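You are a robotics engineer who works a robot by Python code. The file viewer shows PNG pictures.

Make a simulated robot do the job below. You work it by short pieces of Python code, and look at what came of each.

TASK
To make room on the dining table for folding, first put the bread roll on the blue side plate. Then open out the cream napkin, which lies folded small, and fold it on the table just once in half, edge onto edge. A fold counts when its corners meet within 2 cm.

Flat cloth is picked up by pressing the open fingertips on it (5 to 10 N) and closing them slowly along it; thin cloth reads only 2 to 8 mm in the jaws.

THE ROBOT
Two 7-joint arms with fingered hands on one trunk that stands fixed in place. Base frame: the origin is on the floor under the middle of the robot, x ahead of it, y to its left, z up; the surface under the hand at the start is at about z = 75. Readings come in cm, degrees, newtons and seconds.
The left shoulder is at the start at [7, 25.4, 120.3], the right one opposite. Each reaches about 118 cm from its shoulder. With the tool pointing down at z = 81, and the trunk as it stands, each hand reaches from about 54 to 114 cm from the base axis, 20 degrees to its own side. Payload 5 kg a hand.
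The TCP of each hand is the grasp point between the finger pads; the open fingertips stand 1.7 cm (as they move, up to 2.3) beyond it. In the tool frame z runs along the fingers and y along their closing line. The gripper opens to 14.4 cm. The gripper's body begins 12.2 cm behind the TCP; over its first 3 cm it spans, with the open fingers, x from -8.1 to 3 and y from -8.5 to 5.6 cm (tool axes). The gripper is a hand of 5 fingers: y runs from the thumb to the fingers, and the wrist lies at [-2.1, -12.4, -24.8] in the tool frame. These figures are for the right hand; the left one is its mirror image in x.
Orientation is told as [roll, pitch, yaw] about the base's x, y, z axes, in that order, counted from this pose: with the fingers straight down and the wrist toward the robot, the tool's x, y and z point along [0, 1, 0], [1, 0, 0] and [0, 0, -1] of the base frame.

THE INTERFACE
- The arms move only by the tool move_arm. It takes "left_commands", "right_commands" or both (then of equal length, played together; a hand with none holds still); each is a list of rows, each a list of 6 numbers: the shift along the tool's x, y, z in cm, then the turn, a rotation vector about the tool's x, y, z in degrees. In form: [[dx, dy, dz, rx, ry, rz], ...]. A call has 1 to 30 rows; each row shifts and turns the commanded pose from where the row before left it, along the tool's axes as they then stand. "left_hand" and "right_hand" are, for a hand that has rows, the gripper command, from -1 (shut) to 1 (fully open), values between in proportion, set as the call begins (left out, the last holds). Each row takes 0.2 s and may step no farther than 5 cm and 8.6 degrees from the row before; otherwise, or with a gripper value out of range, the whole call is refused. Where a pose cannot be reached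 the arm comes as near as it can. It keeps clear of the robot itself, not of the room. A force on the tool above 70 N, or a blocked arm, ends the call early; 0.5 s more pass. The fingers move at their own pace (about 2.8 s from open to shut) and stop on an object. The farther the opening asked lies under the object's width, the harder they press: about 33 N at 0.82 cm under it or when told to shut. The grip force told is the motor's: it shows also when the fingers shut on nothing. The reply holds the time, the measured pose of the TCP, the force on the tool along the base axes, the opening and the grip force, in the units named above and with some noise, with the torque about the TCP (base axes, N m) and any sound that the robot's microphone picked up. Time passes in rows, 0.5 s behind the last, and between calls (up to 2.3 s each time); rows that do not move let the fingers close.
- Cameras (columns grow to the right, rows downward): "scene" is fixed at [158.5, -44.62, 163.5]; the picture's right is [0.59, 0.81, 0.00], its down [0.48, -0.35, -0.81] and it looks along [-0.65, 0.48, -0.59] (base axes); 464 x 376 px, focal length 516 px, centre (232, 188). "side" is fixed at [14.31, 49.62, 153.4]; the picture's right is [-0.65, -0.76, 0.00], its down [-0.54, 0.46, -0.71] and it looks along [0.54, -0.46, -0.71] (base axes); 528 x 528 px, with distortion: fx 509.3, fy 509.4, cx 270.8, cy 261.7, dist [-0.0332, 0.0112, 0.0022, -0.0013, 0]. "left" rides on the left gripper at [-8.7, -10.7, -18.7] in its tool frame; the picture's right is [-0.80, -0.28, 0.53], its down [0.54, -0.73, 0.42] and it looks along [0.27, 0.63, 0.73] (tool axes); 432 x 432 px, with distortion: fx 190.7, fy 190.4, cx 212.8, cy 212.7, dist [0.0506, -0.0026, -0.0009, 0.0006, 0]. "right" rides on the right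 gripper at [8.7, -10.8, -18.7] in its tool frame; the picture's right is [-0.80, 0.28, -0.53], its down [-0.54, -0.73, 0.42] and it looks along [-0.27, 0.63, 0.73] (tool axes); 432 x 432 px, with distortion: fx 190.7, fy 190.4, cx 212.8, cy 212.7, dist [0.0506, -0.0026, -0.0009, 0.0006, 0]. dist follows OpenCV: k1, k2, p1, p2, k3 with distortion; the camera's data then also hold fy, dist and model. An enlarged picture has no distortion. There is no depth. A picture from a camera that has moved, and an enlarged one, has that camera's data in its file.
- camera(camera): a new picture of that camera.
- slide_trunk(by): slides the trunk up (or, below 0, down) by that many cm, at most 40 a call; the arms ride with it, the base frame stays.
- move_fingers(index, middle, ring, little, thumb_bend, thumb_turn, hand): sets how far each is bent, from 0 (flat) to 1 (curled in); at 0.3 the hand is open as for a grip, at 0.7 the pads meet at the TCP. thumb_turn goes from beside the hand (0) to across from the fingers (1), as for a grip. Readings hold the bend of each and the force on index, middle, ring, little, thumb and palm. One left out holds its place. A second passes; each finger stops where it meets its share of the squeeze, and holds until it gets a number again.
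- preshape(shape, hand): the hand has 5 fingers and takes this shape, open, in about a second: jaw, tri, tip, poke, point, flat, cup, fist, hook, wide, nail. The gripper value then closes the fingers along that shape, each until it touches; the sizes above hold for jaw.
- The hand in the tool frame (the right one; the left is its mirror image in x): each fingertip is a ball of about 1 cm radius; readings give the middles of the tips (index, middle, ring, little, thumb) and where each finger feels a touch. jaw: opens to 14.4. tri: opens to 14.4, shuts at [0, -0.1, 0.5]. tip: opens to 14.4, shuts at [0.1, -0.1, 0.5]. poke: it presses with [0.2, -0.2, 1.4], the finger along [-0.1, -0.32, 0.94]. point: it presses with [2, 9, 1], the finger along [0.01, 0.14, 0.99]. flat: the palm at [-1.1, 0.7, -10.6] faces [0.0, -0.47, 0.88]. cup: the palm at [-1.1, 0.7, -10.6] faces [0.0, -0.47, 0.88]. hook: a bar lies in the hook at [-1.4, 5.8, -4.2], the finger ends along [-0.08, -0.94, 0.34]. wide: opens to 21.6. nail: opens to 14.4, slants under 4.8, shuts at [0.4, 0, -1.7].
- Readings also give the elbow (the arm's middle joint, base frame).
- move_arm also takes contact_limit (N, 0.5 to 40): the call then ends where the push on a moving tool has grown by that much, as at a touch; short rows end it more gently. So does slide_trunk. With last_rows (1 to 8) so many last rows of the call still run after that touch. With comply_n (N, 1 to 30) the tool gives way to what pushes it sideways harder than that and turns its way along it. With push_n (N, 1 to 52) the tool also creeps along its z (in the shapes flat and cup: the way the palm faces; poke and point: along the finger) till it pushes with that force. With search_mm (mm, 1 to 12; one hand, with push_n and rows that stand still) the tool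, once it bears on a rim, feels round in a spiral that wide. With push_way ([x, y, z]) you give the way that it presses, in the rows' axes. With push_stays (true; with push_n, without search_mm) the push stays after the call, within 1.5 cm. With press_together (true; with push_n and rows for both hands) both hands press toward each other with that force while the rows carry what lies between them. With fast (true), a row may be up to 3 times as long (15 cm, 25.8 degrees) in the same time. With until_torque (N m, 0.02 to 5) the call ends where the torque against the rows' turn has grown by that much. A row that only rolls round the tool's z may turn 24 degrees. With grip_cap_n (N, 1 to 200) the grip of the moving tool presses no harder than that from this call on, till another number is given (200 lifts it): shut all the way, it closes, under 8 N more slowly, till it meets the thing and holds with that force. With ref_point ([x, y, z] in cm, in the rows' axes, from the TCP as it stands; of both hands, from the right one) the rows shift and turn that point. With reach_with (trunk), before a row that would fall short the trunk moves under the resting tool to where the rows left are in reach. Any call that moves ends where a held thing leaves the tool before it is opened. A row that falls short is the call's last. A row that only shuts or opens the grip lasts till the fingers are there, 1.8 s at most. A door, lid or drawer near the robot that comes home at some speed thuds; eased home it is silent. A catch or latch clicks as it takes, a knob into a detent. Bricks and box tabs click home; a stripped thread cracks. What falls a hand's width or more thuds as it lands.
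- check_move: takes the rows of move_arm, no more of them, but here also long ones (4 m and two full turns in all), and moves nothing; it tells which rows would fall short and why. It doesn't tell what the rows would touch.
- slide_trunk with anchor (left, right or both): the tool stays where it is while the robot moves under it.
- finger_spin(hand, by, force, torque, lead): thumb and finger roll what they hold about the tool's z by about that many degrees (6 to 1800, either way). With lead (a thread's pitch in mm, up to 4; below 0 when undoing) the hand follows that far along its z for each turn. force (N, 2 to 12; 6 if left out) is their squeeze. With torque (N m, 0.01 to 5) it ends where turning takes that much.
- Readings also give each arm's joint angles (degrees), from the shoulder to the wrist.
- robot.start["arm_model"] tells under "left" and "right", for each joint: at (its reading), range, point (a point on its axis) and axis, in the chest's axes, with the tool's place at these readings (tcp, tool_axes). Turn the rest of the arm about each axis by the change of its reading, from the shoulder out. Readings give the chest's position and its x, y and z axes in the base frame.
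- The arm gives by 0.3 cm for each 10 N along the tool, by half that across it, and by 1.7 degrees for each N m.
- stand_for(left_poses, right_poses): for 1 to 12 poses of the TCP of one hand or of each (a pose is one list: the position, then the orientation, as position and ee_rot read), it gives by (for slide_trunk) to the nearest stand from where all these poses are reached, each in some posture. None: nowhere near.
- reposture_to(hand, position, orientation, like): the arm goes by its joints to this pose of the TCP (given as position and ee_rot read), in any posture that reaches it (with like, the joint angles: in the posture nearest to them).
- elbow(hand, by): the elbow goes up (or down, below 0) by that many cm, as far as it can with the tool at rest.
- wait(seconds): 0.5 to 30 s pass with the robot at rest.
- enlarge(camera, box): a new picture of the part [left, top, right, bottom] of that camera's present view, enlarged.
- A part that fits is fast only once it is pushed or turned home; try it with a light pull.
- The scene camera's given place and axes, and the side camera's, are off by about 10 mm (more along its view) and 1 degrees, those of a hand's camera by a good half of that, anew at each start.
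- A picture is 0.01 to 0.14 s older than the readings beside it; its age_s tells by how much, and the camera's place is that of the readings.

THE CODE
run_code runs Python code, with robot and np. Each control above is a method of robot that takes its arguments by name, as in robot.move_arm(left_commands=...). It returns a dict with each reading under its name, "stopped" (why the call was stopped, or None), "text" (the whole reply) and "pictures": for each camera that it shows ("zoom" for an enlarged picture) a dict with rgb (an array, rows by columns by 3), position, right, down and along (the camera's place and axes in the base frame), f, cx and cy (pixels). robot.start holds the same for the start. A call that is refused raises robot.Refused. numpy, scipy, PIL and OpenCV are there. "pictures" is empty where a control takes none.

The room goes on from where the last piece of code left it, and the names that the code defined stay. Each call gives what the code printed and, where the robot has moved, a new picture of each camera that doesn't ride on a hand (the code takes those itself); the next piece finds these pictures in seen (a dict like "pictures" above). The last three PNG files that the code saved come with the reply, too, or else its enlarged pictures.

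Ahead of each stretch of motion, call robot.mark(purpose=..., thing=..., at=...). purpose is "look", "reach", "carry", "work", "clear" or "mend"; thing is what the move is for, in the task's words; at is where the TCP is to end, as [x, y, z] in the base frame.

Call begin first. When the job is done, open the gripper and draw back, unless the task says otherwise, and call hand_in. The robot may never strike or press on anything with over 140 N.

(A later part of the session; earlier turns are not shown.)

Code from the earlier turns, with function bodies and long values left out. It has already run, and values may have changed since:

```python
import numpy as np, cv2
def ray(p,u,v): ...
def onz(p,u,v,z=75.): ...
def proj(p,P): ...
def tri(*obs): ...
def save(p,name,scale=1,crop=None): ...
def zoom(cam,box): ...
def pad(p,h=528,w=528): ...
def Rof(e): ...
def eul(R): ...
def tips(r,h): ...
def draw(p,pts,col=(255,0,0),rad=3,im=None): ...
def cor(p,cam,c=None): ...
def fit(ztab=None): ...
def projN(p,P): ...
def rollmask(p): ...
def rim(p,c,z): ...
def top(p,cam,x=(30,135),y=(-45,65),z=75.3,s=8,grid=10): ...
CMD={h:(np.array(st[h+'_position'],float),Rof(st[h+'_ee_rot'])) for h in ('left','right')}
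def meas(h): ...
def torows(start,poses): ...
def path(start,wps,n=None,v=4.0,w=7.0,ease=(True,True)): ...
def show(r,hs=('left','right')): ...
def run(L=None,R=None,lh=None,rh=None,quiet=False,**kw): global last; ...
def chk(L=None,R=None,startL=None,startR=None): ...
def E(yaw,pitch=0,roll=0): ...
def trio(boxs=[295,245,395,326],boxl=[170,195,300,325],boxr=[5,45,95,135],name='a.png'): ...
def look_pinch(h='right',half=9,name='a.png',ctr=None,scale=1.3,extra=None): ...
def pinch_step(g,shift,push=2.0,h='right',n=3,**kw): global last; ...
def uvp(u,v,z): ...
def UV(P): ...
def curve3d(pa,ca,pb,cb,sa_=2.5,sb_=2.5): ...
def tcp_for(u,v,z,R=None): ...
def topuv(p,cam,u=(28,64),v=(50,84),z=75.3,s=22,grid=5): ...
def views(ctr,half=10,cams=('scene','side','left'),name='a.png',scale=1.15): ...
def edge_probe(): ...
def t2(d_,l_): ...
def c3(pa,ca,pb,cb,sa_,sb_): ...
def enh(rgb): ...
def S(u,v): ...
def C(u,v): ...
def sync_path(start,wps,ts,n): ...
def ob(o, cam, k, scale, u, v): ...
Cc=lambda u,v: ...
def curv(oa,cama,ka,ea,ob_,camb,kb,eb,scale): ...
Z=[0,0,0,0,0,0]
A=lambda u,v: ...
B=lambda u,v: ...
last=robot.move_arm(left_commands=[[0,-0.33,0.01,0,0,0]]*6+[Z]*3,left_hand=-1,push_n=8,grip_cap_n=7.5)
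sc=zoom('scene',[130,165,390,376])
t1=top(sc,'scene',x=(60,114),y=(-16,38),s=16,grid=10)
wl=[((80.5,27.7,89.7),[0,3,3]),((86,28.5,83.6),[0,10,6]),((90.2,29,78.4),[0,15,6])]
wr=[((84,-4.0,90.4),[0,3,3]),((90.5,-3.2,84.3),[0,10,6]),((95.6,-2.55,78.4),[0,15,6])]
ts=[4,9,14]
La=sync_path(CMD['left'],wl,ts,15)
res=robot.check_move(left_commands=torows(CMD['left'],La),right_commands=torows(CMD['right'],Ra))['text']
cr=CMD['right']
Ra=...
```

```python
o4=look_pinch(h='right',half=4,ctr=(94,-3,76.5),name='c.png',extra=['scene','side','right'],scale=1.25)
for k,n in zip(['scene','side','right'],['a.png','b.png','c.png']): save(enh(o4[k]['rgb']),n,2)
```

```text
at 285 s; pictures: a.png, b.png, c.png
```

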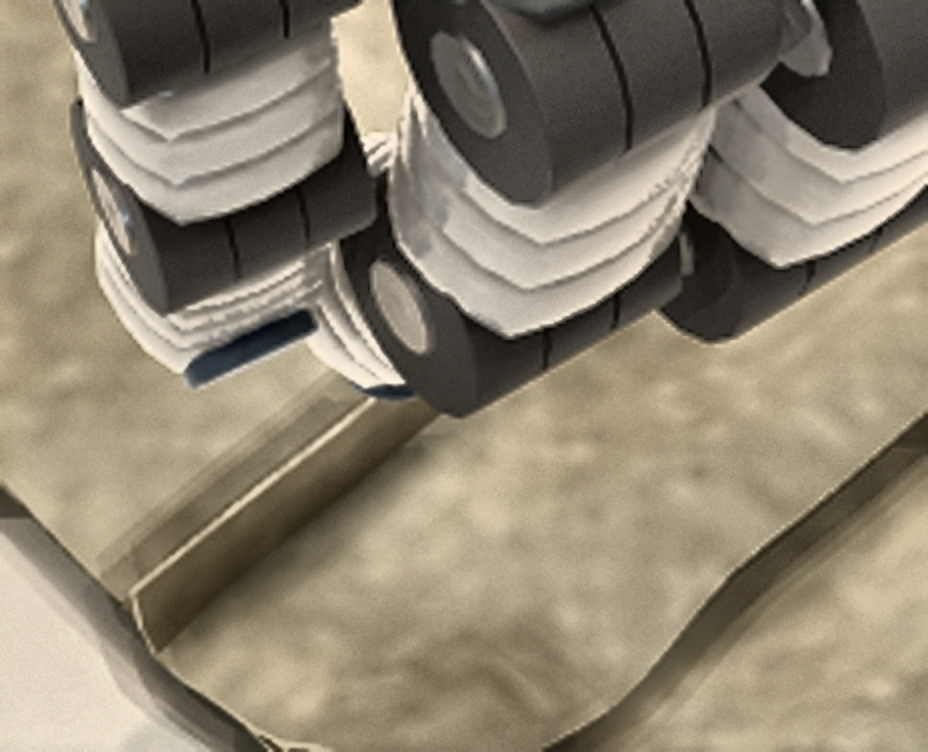

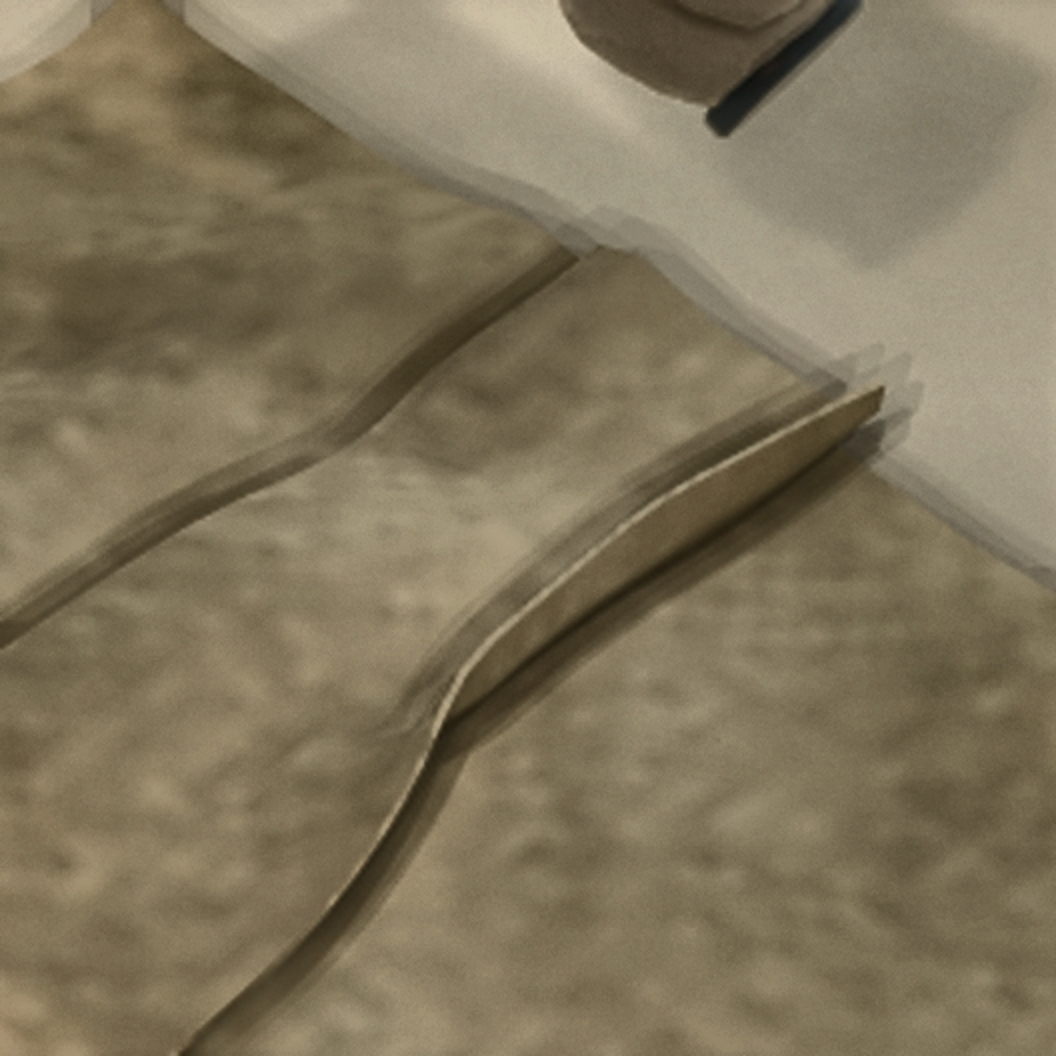

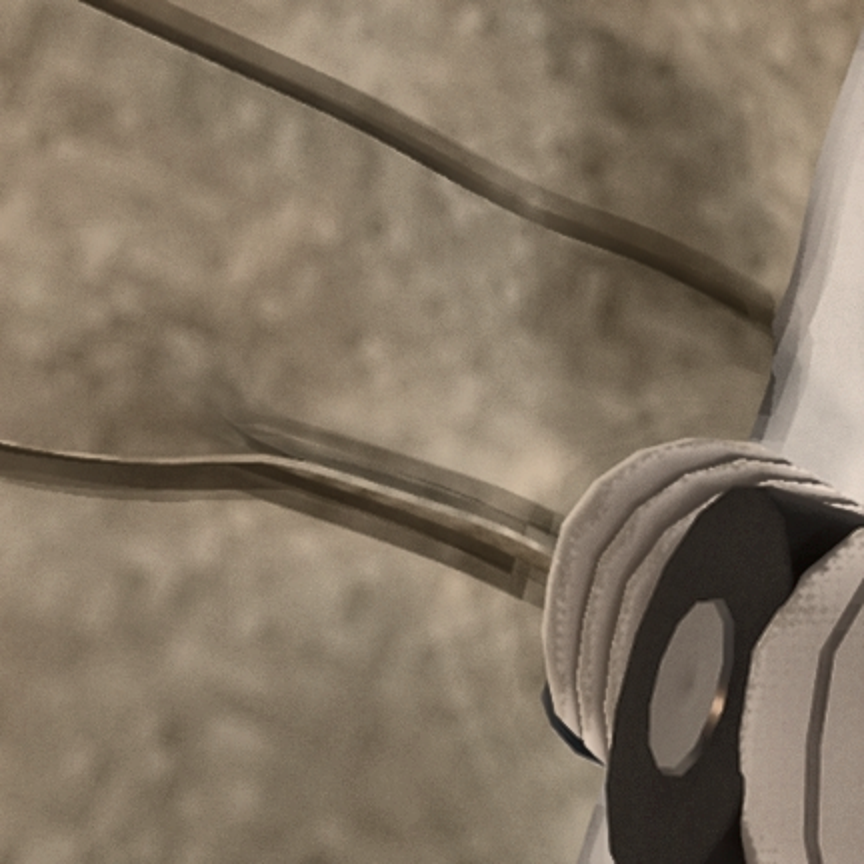

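```python
S_=cor(o4['scene'],'scene');D_=cor(o4['side'],'side');R_=cor(o4['right'],'right')
print('tip',tri((S_,132/2,594/2),(D_,883/2,386/2)))
print('hem base at side',tri((S_,157/2,652/2),(D_,872/2,415/2)))
hs=[(132,594),(200,540),(290,467),(372,402)]
hd=[(883,386),(800,420),(700,475),(620,527),(550,588),(490,642),(458,682),(432,748),(385,835),(330,908),(250,988),(182,1050)]
hr=[(550,548),(450,510),(350,477),(270,458),(180,462),(100,460),(0,443)]
print(np.round(c3(S_,hs,D_,hd,2,2),2))
print(np.round(c3(S_,hs,R_,[(700,610)]+hr,2,2),2))
print(np.round(c3(R_,hr,D_,hd,2,2),2))
cs=[(545,748),(620,705),(680,640),(730,575),(830,490),(925,412)]
cr_=[(772,330),(680,283),(600,248),(530,220),(420,162),(300,105),(180,48),(80,0)]
print('crease',np.round(c3(S_,cs,R_,cr_,2,2),2))
sc=zoom('scene',[150,185,370,363])
t1=top(sc,'scene',x=(74,110),y=(-14,38),s=18,grid=2,z=75.7)
sd=zoom('side',[80,150,300,370]);t2_=top(sd,'side',x=(74,110),y=(-14,38),s=18,grid=2,z=75.7)
save(np.hstack([t1,t2_]),'a.png',1.05)
```

```text
tip (array([94.05, -6.44, 76.06]), [0.01, 0.01])
hem base at side (array([94.33, -6.45, 75.59]), [0.06, 0.06])
[[94.05 -6.44 76.06  0.01]
 [93.99 -5.69 76.19  0.  ]
 [93.85 -4.65 76.29  0.01]
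 [93.69 -3.72 76.36  0.01]]
[[94.2  -6.41 76.17  0.09]
 [94.1  -5.78 76.35  0.02]
 [93.86 -4.67 76.32  0.01]
 [93.66 -3.7  76.31  0.01]]
[[93.88 -4.66 76.27  0.  ]
 [93.56 -3.55 76.47  0.01]
 [93.32 -2.57 76.42  0.01]
 [93.05 -1.82 76.44  0.  ]
 [92.59 -1.12 76.43  0.  ]
 [92.27 -0.54 76.26  0.01]
 [92.05  0.24 75.88  0.01]]
crease [[97.08 -4.21 75.47  0.  ]
 [96.96 -3.38 75.33  0.01]
 [96.77 -2.59 75.45  0.01]
 [96.59 -1.97 75.69  0.01]
 [96.35 -0.74 75.74  0.01]
 [96.13  0.44 75.75  0.  ]]
at 285 s; pictures: a.png
```

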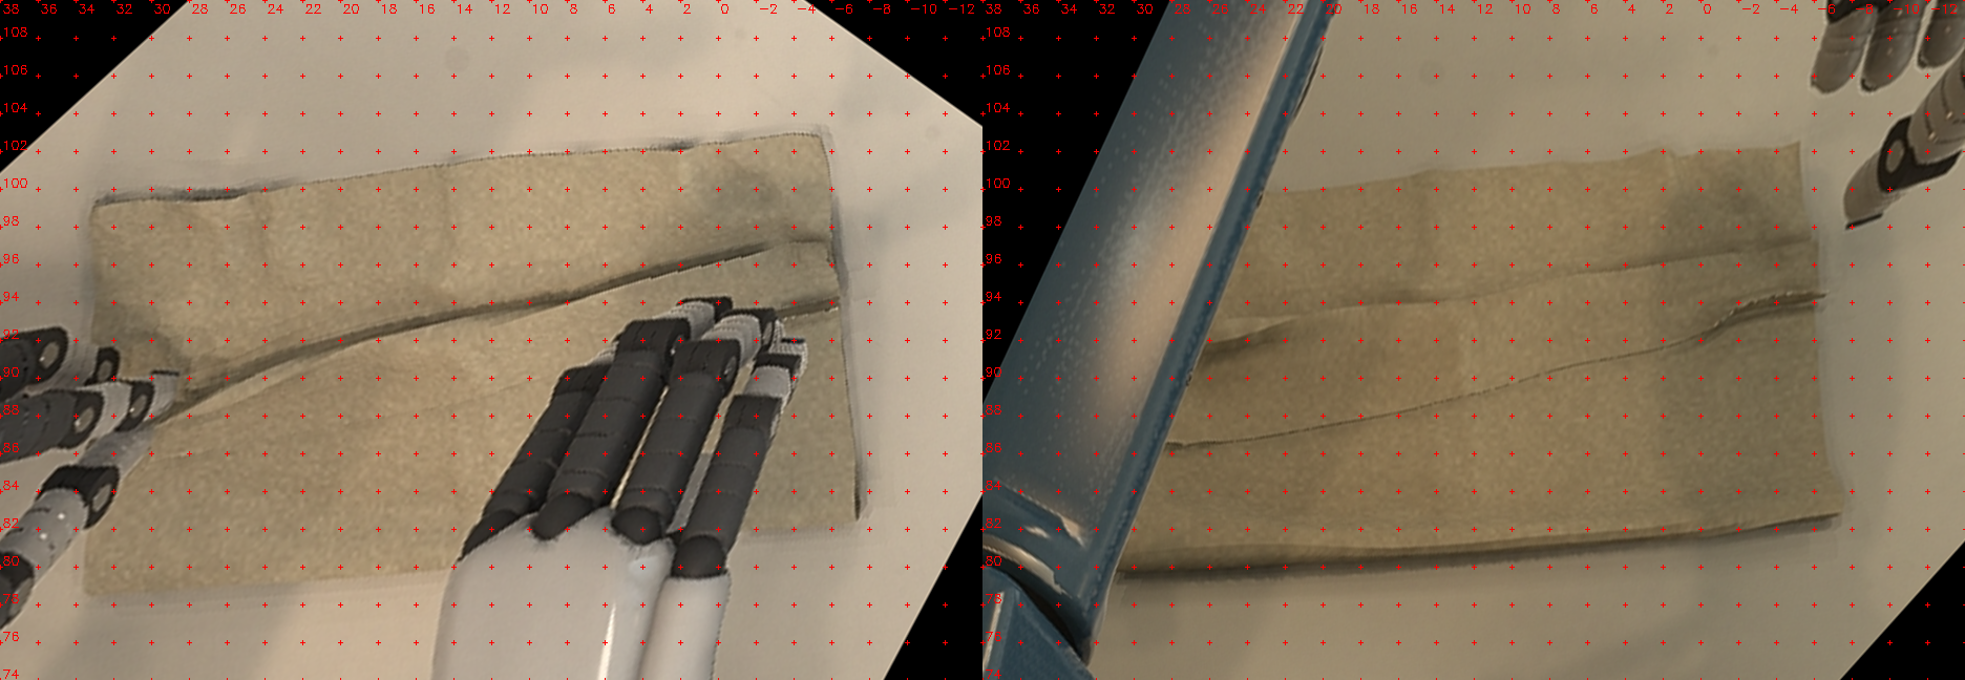

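```python
nn=np.array([0.9945,0.1045,0]);ee=np.array([-0.1045,0.9945,0]);zz=np.array([0,0,1.0])
eN=[0,0,6]
Cr=np.array([96.85,-2.75,0])
def tcp_for_thumb(h,P,e):
    return np.array(P)-Rof(e)@np.array(last[h+'_fingertips'][4])
CMD['right']=meas('right')
P0=tcp_for_thumb('right',Cr-4.95*nn+76.65*zz,eN);print(P0)
robot.mark(purpose="reach",thing="napkin's right corner (hem)",at=[round(float(v),1) for v in P0])
run(R=path(CMD['right'],[(P0+2.0*zz,eN),(P0,eN)],n=7))
print(np.round(tips(last,'right'),2))
o4=look_pinch(h='right',half=4.5,ctr=(94,-3,76.5),name='c.png',extra=['scene','side','right'],scale=1.25)
```

```text
[95.11 -2.88 77.05]
t 287.3 stopped None
  right [95.02, -2.79, 77.04] [0.0, 0.3, 5.9] F [-0.5, 0.5, 0.0] open 4.31 grip 0.2 ff [0.0, 0.0, 0.0, 0.0, 0.1, 0.1]
  > right joints allow a turn about the tool's z of: [70.0, -70.0]
[[97.92 -1.52 76.43]
 [98.28 -4.   76.45]
 [98.57 -6.31 76.98]
 [99.22 -8.41 78.83]
 [91.83 -3.17 76.66]]
at 287 s; pictures: scene, side, c.png
```

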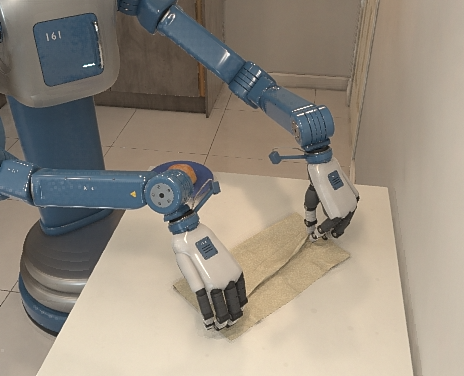

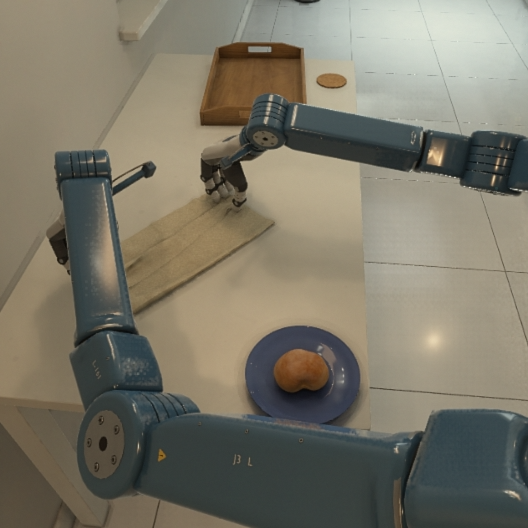

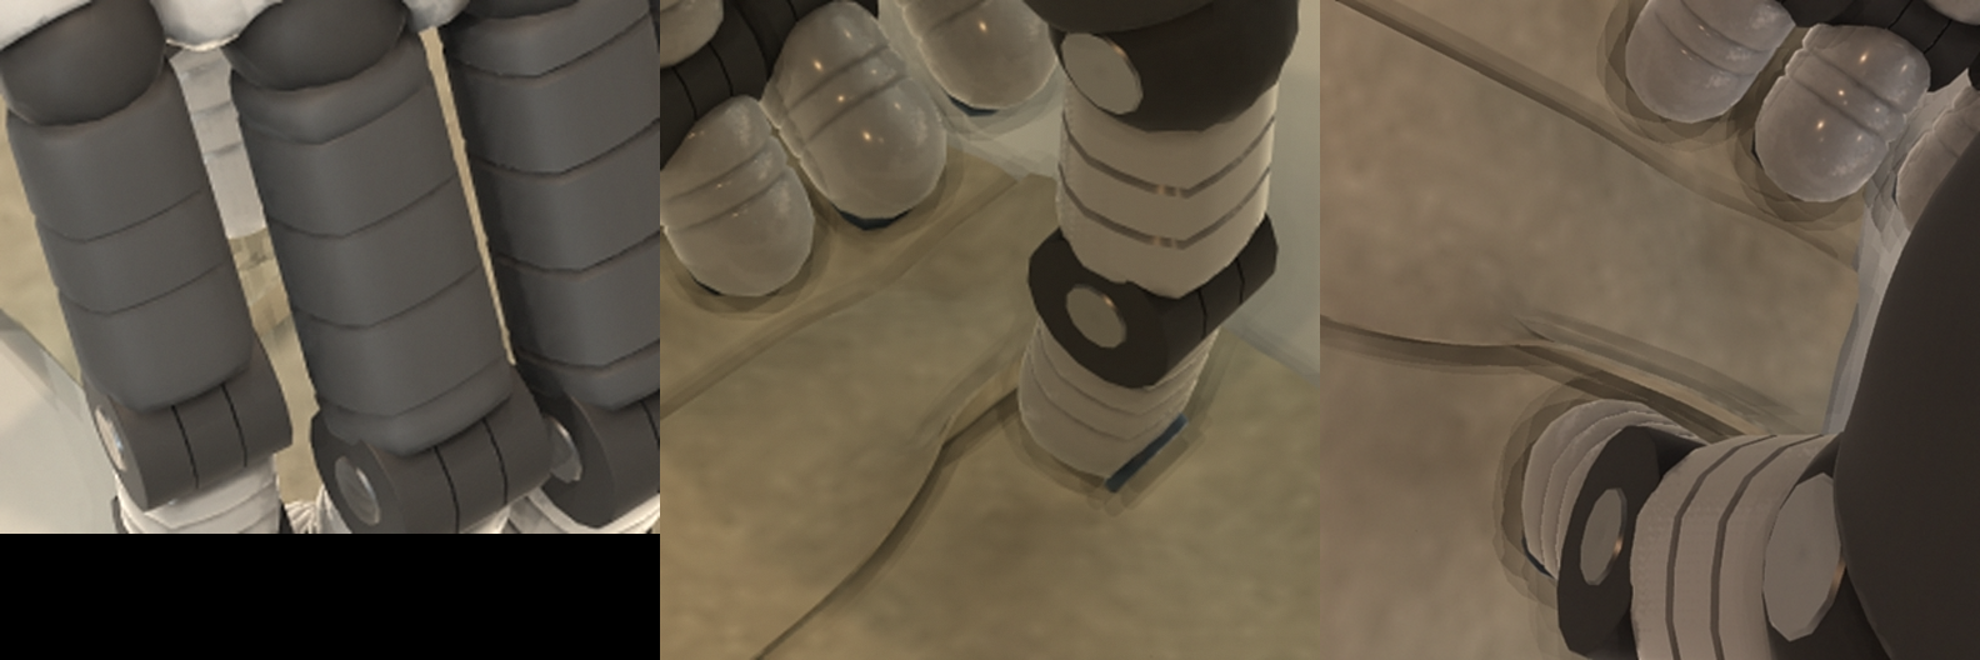

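```python
CMD['right']=meas('right')
eT=[0,-1.5,6]
def TP(s,z,e=eT): return (tcp_for_thumb('right',Cr+s*nn+z*zz+0.1*ee*0,e),Rof(e))
robot.mark(purpose="work",thing="napkin's right corner (lift the strip)",at=[97.5,-2.6,78.2])
rows=[TP(-4.6,76.55),TP(-4.1,76.55),TP(-3.75,76.62),TP(-3.5,76.95),TP(-3.3,77.3),TP(-3.05,77.65)]
run(R=rows)
print(np.round(tips(last,'right'),2))
o4=look_pinch(h='right',half=4.5,ctr=(95,-3,77),name='c.png',extra=['scene','side','right'],scale=1.25)
```

```text
t 288.9 stopped None
  right [96.99, -2.8, 78.23] [0.0, -1.7, 5.9] F [-0.1, -0.2, 0.8] open 4.31 grip 0.1 ff [0.1, 0.0, 0.1, 0.1, 0.0, 0.0]
  > right joints allow a turn about the tool's z of: [70.0, -60.0]
[[ 99.91  -1.52  77.73]
 [100.27  -4.01  77.75]
 [100.54  -6.32  78.28]
 [101.12  -8.42  80.15]
 [ 93.82  -3.18  77.73]]
at 289 s; pictures: scene, side, c.png
```

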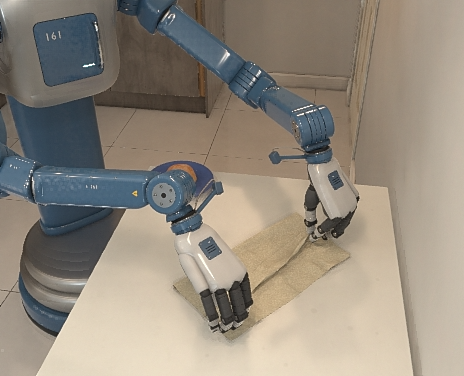

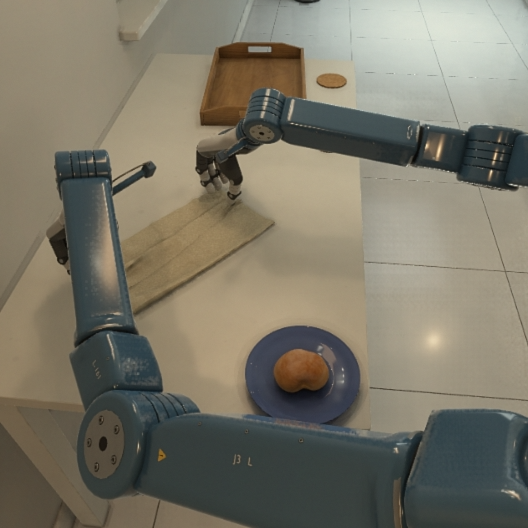

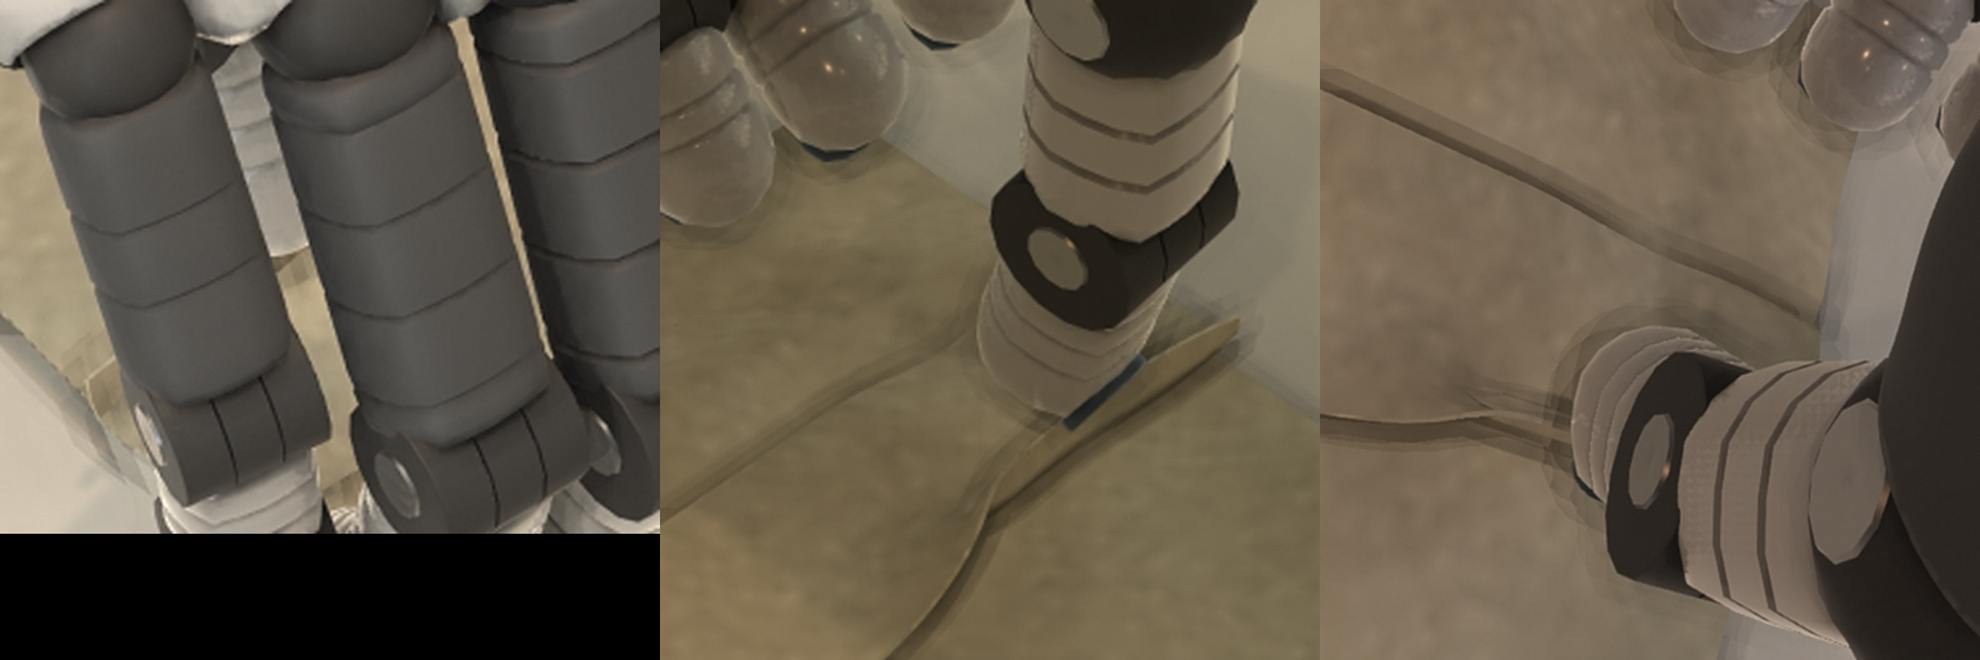

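```python
CMD['right']=meas('right')
robot.mark(purpose="mend",thing="napkin's right corner (hem)",at=[93.4,-1.5,77.1])
run(R=path(CMD['right'],[((95.3,-2.2,78.9),[0,-1,6]),((93.4,-1.5,78.5),[0,-1,6])],n=6),rh=-0.715)
print(np.round(tips(last,'right'),2))
o4=look_pinch(h='right',half=4,ctr=(93.6,-1.8,76.7),name='c.png',extra=['scene','side','right'],scale=1.25)
for k,n in zip(['side','right'],['a.png','b.png']): save(enh(o4[k]['rgb']),n,2)
```

```text
t 290.3 stopped None
  right [93.35, -1.51, 78.38] [-0.1, -1.3, 6.1] F [-0.5, -0.1, 0.3] open 2.19 grip 0.1 ff [0.1, 0.0, 0.1, 0.0, 0.0, 0.1]
  > right joints allow a turn about the tool's z of: [80.0, -80.0]
[[95.19 -0.34 77.82]
 [95.51 -2.89 77.9 ]
 [95.95 -5.16 78.41]
 [96.31 -7.22 80.26]
 [91.22 -1.68 77.89]]
at 290 s; pictures: scene, side, c.png, a.png, b.png
```

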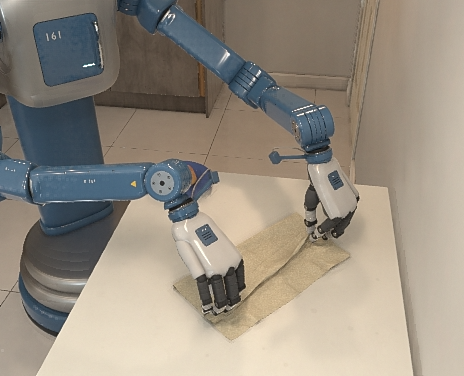

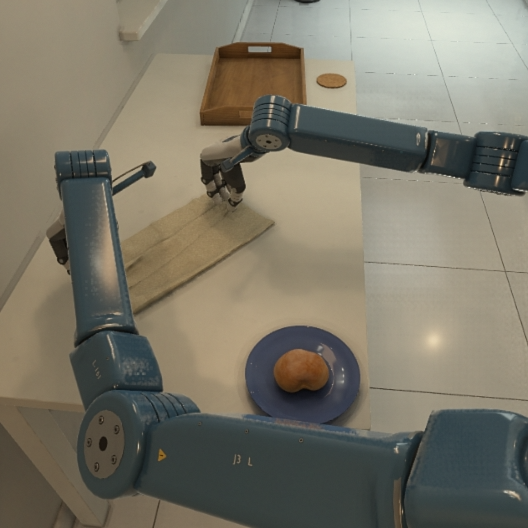

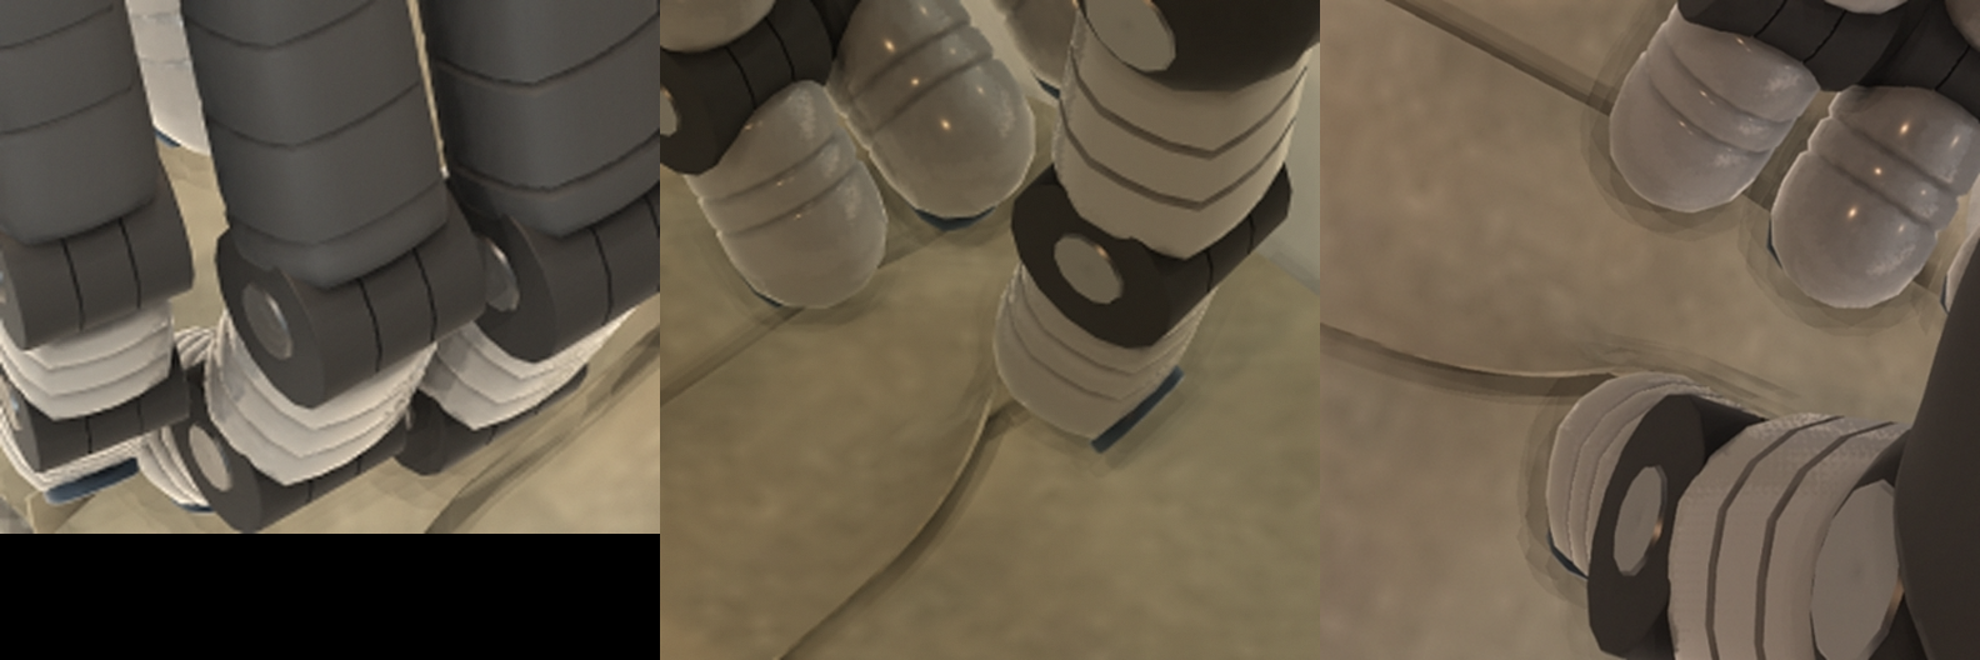

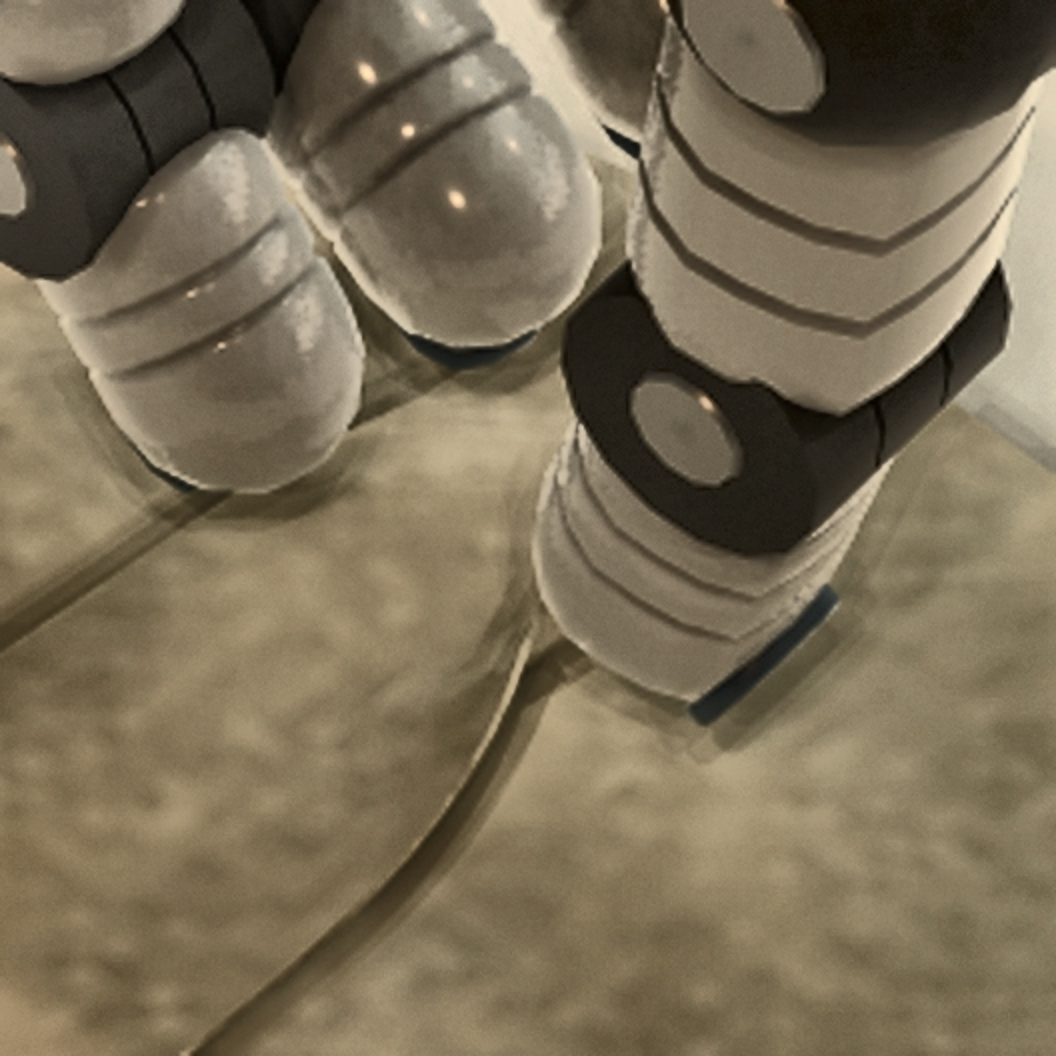

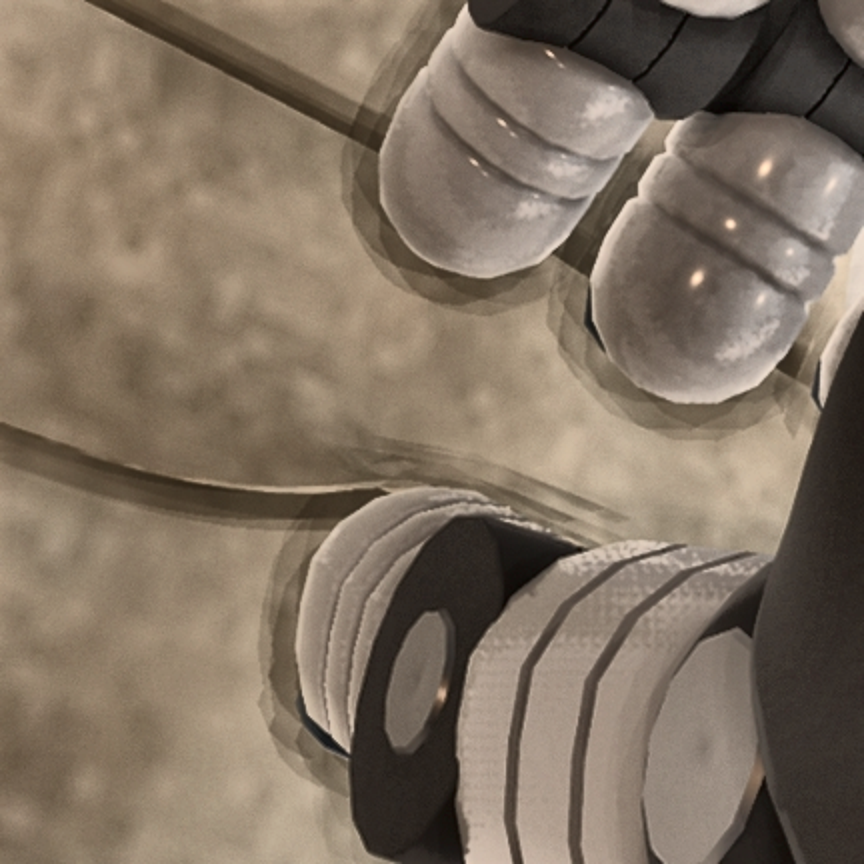

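```python
D_=cor(o4['side'],'side');R_=cor(o4['right'],'right')
hd=[(540,615),(522,660),(500,720),(465,785),(415,850),(340,920),(260,985),(185,1052)]
hr=[(420,485),(350,486),(260,491),(180,483),(100,462),(0,425)]
print(np.round(c3(R_,hr,D_,hd,2,2),2))
for z in (76.0,76.4): print(z,[tuple(np.round(onz(D_,u/2,v/2,z),2)[:2]) for u,v in hd[:5]],[tuple(np.round(onz(R_,u/2,v/2,z),2)[:2]) for u,v in hr[:4]])
print('crease',[tuple(np.round(onz(R_,u/2,v/2,75.7),2)[:2]) for u,v in [(380,150),(590,275),(800,380)]])
```

```text
[[93.76 -2.14 75.63  0.14]
 [92.67 -1.24 76.71  0.  ]
 [92.26 -0.59 76.46  0.  ]
 [92.05 -0.   76.1   0.  ]
 [91.87  0.68 75.91  0.01]
 [91.69  1.61 75.77  0.01]]
76.0 [(np.float64(93.45), np.float64(-1.77)), (np.float64(93.1), np.float64(-1.34)), (np.float64(92.63), np.float64(-0.79)), (np.float64(92.19), np.float64(-0.14)), (np.float64(91.82), np.float64(0.6))] [(np.float64(93.49), np.float64(-2.12)), (np.float64(93.06), np.float64(-1.49)), (np.float64(92.49), np.float64(-0.73)), (np.float64(92.11), np.float64(-0.03))]
76.4 [(np.float64(93.04), np.float64(-1.5)), (np.float64(92.7), np.float64(-1.08)), (np.float64(92.23), np.float64(-0.53)), (np.float64(91.78), np.float64(0.12)), (np.float64(91.42), np.float64(0.86))] [(np.float64(93.27), np.float64(-1.96)), (np.float64(92.84), np.float64(-1.35)), (np.float64(92.29), np.float64(-0.6)), (np.float64(91.91), np.float64(0.09))]
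crease [(np.float64(96.43), np.float64(-0.34)), (np.float64(96.77), np.float64(-2.99)), (np.float64(97.33), np.float64(-5.7))]
at 290 s; pictures: none, as the robot has not moved
```

```python
CMD['right']=meas('right')
robot.mark(purpose="mend",thing="napkin's right corner (hem)",at=[94.9,-1.4,76.9])
run(R=path(CMD['right'],[((93.6,-1.5,77.15),[0,-3,6])],n=4),quiet=True)
last=robot.move_arm(right_commands=[Z]*3,push_n=4);show(last,['right']);print(np.round(tips(last,'right'),2))
o4=look_pinch(h='right',half=4,ctr=(93.6,-1.8,76.7),name='a.png',extra=['side','right'],scale=1.6)
last=robot.move_arm(right_commands=[[0,0.28,0,0,0,0]]*5+[Z]*2,right_hand=-1,push_n=4,grip_cap_n=7.5);show(last,['right']);print(np.round(tips(last,'right'),2))
o4=look_pinch(h='right',half=4.5,ctr=(94.6,-1.6,76.7),name='b.png',extra=['scene','side','right'],scale=1.25)
```

```text
t 292.9 stopped None
  right [93.78, -1.59, 76.9] [0.4, -2.7, 6.3] F [-0.5, -0.8, 4.6] open 2.03 grip 0.0 ff [0.0, 0.1, 0.0, 0.1, 0.9, 0.1]
  > right joints allow a turn about the tool's z of: [80.0, -80.0]
[[95.63 -0.41 76.4 ]
 [95.96 -2.96 76.45]
 [96.4  -5.23 76.95]
 [96.72 -7.31 78.79]
 [91.66 -1.76 76.36]]
t 294.9 stopped None
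  right [95.15, -1.35, 76.95] [0.3, -2.7, 6.3] F [-0.7, -0.5, 3.6] open 0.0 grip 7.2 ff [0.0, 0.0, 0.0, 0.0, 1.4, 0.0]
  > right joints allow a turn about the tool's z of: [70.0, -70.0]
[[95.67 -0.26 76.31]
 [95.81 -2.99 76.36]
 [95.94 -5.18 76.95]
 [96.3  -7.35 78.71]
 [94.34 -1.45 76.42]]
at 295 s; pictures: scene, side, a.png, b.png
```

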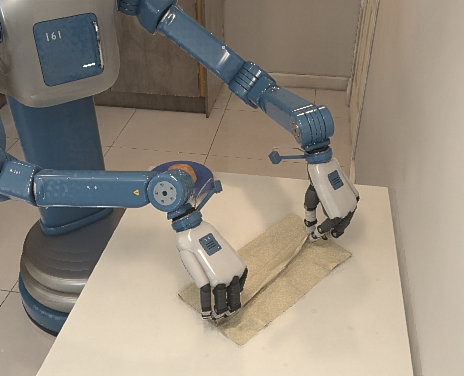

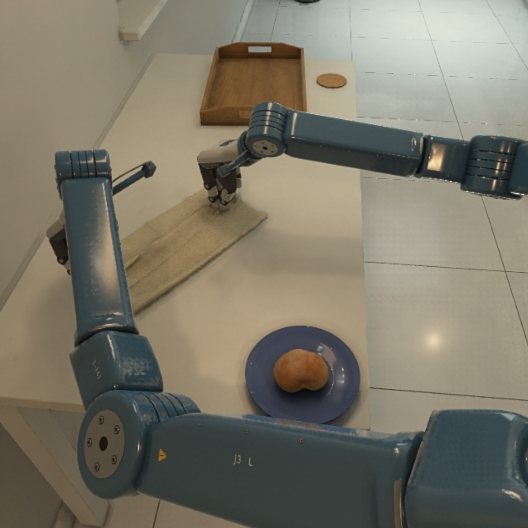

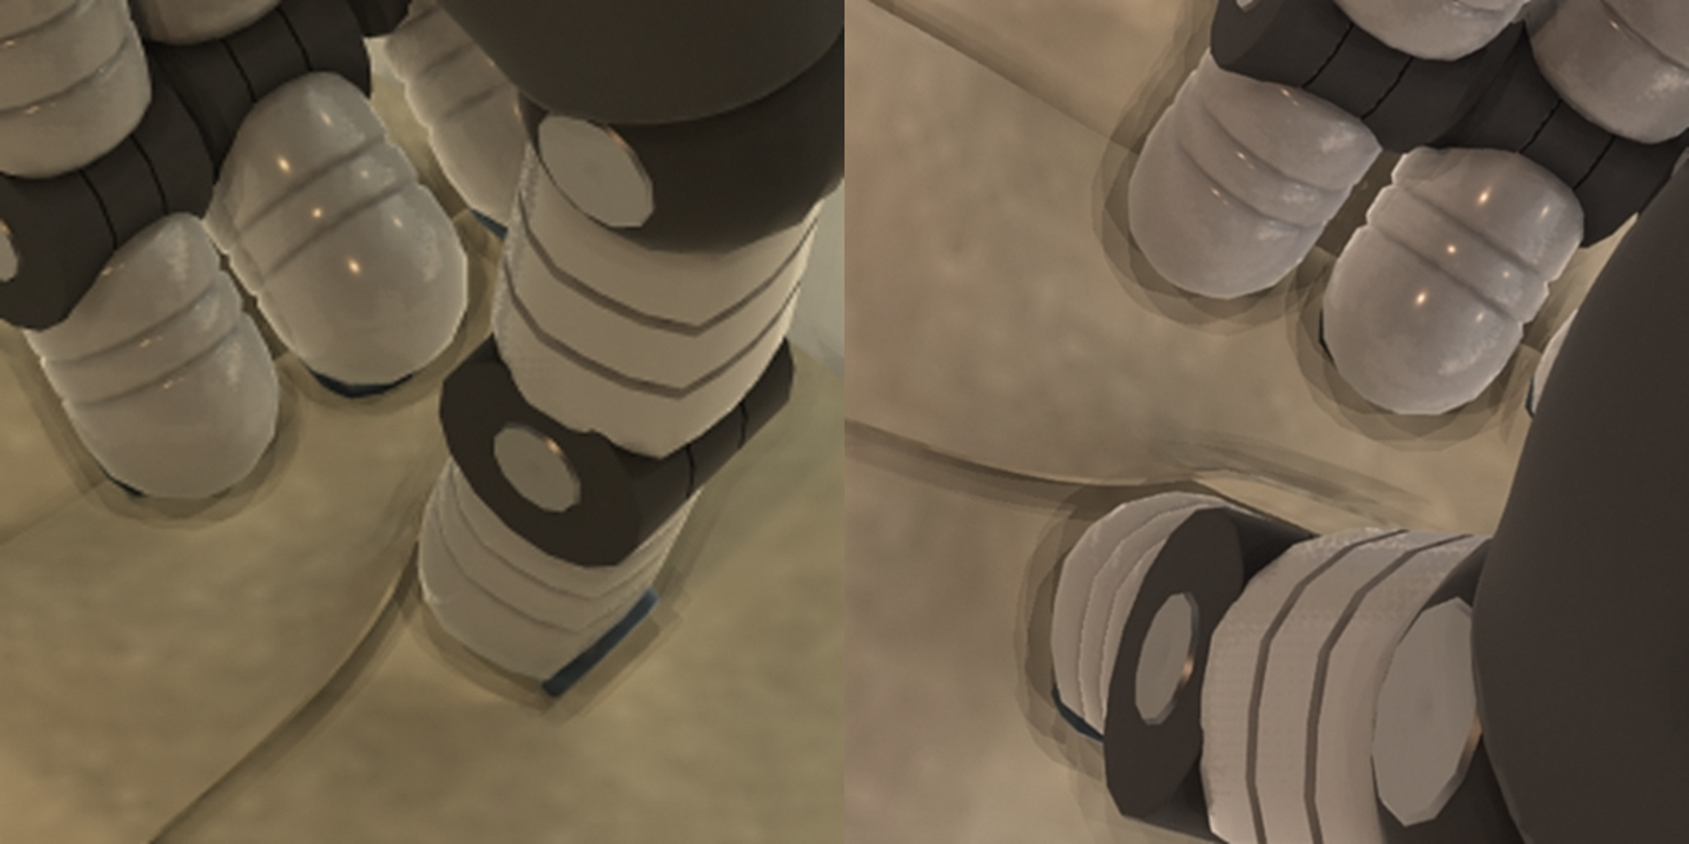

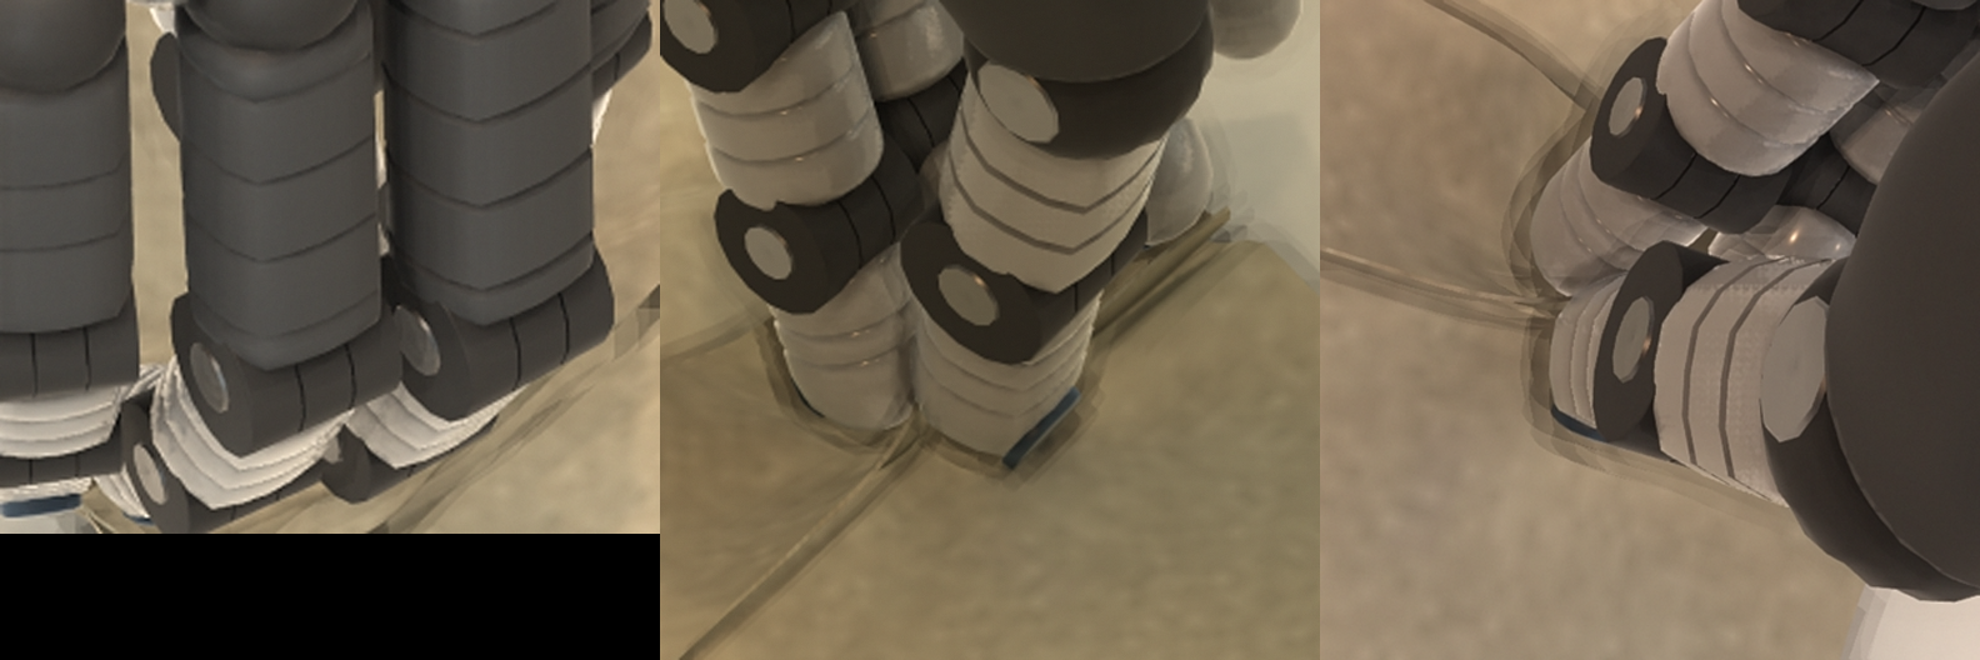

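```python
CMD['right']=meas('right');cr=CMD['right']
robot.mark(purpose="work",thing="napkin's right corner",at=[96,-1.3,79.5])
run(R=path(cr,[(cr[0]+np.array([0.8,0.08,2.6]),None)],n=5))
o4=look_pinch(h='right',half=5.5,ctr=(96,-1.6,77.5),name='b.png',extra=['scene','side','right'],scale=1.25)
```

```text
t 296.5 stopped None
  right [95.99, -1.21, 79.39] [0.3, -2.9, 6.3] F [0.0, -0.2, -0.4] open 0.0 grip 7.9 ff [0.1, 0.0, 0.0, 0.0, 0.1, 0.0]
  > right joints allow a turn about the tool's z of: [70.0, -70.0]
at 297 s; pictures: scene, side, b.png
```

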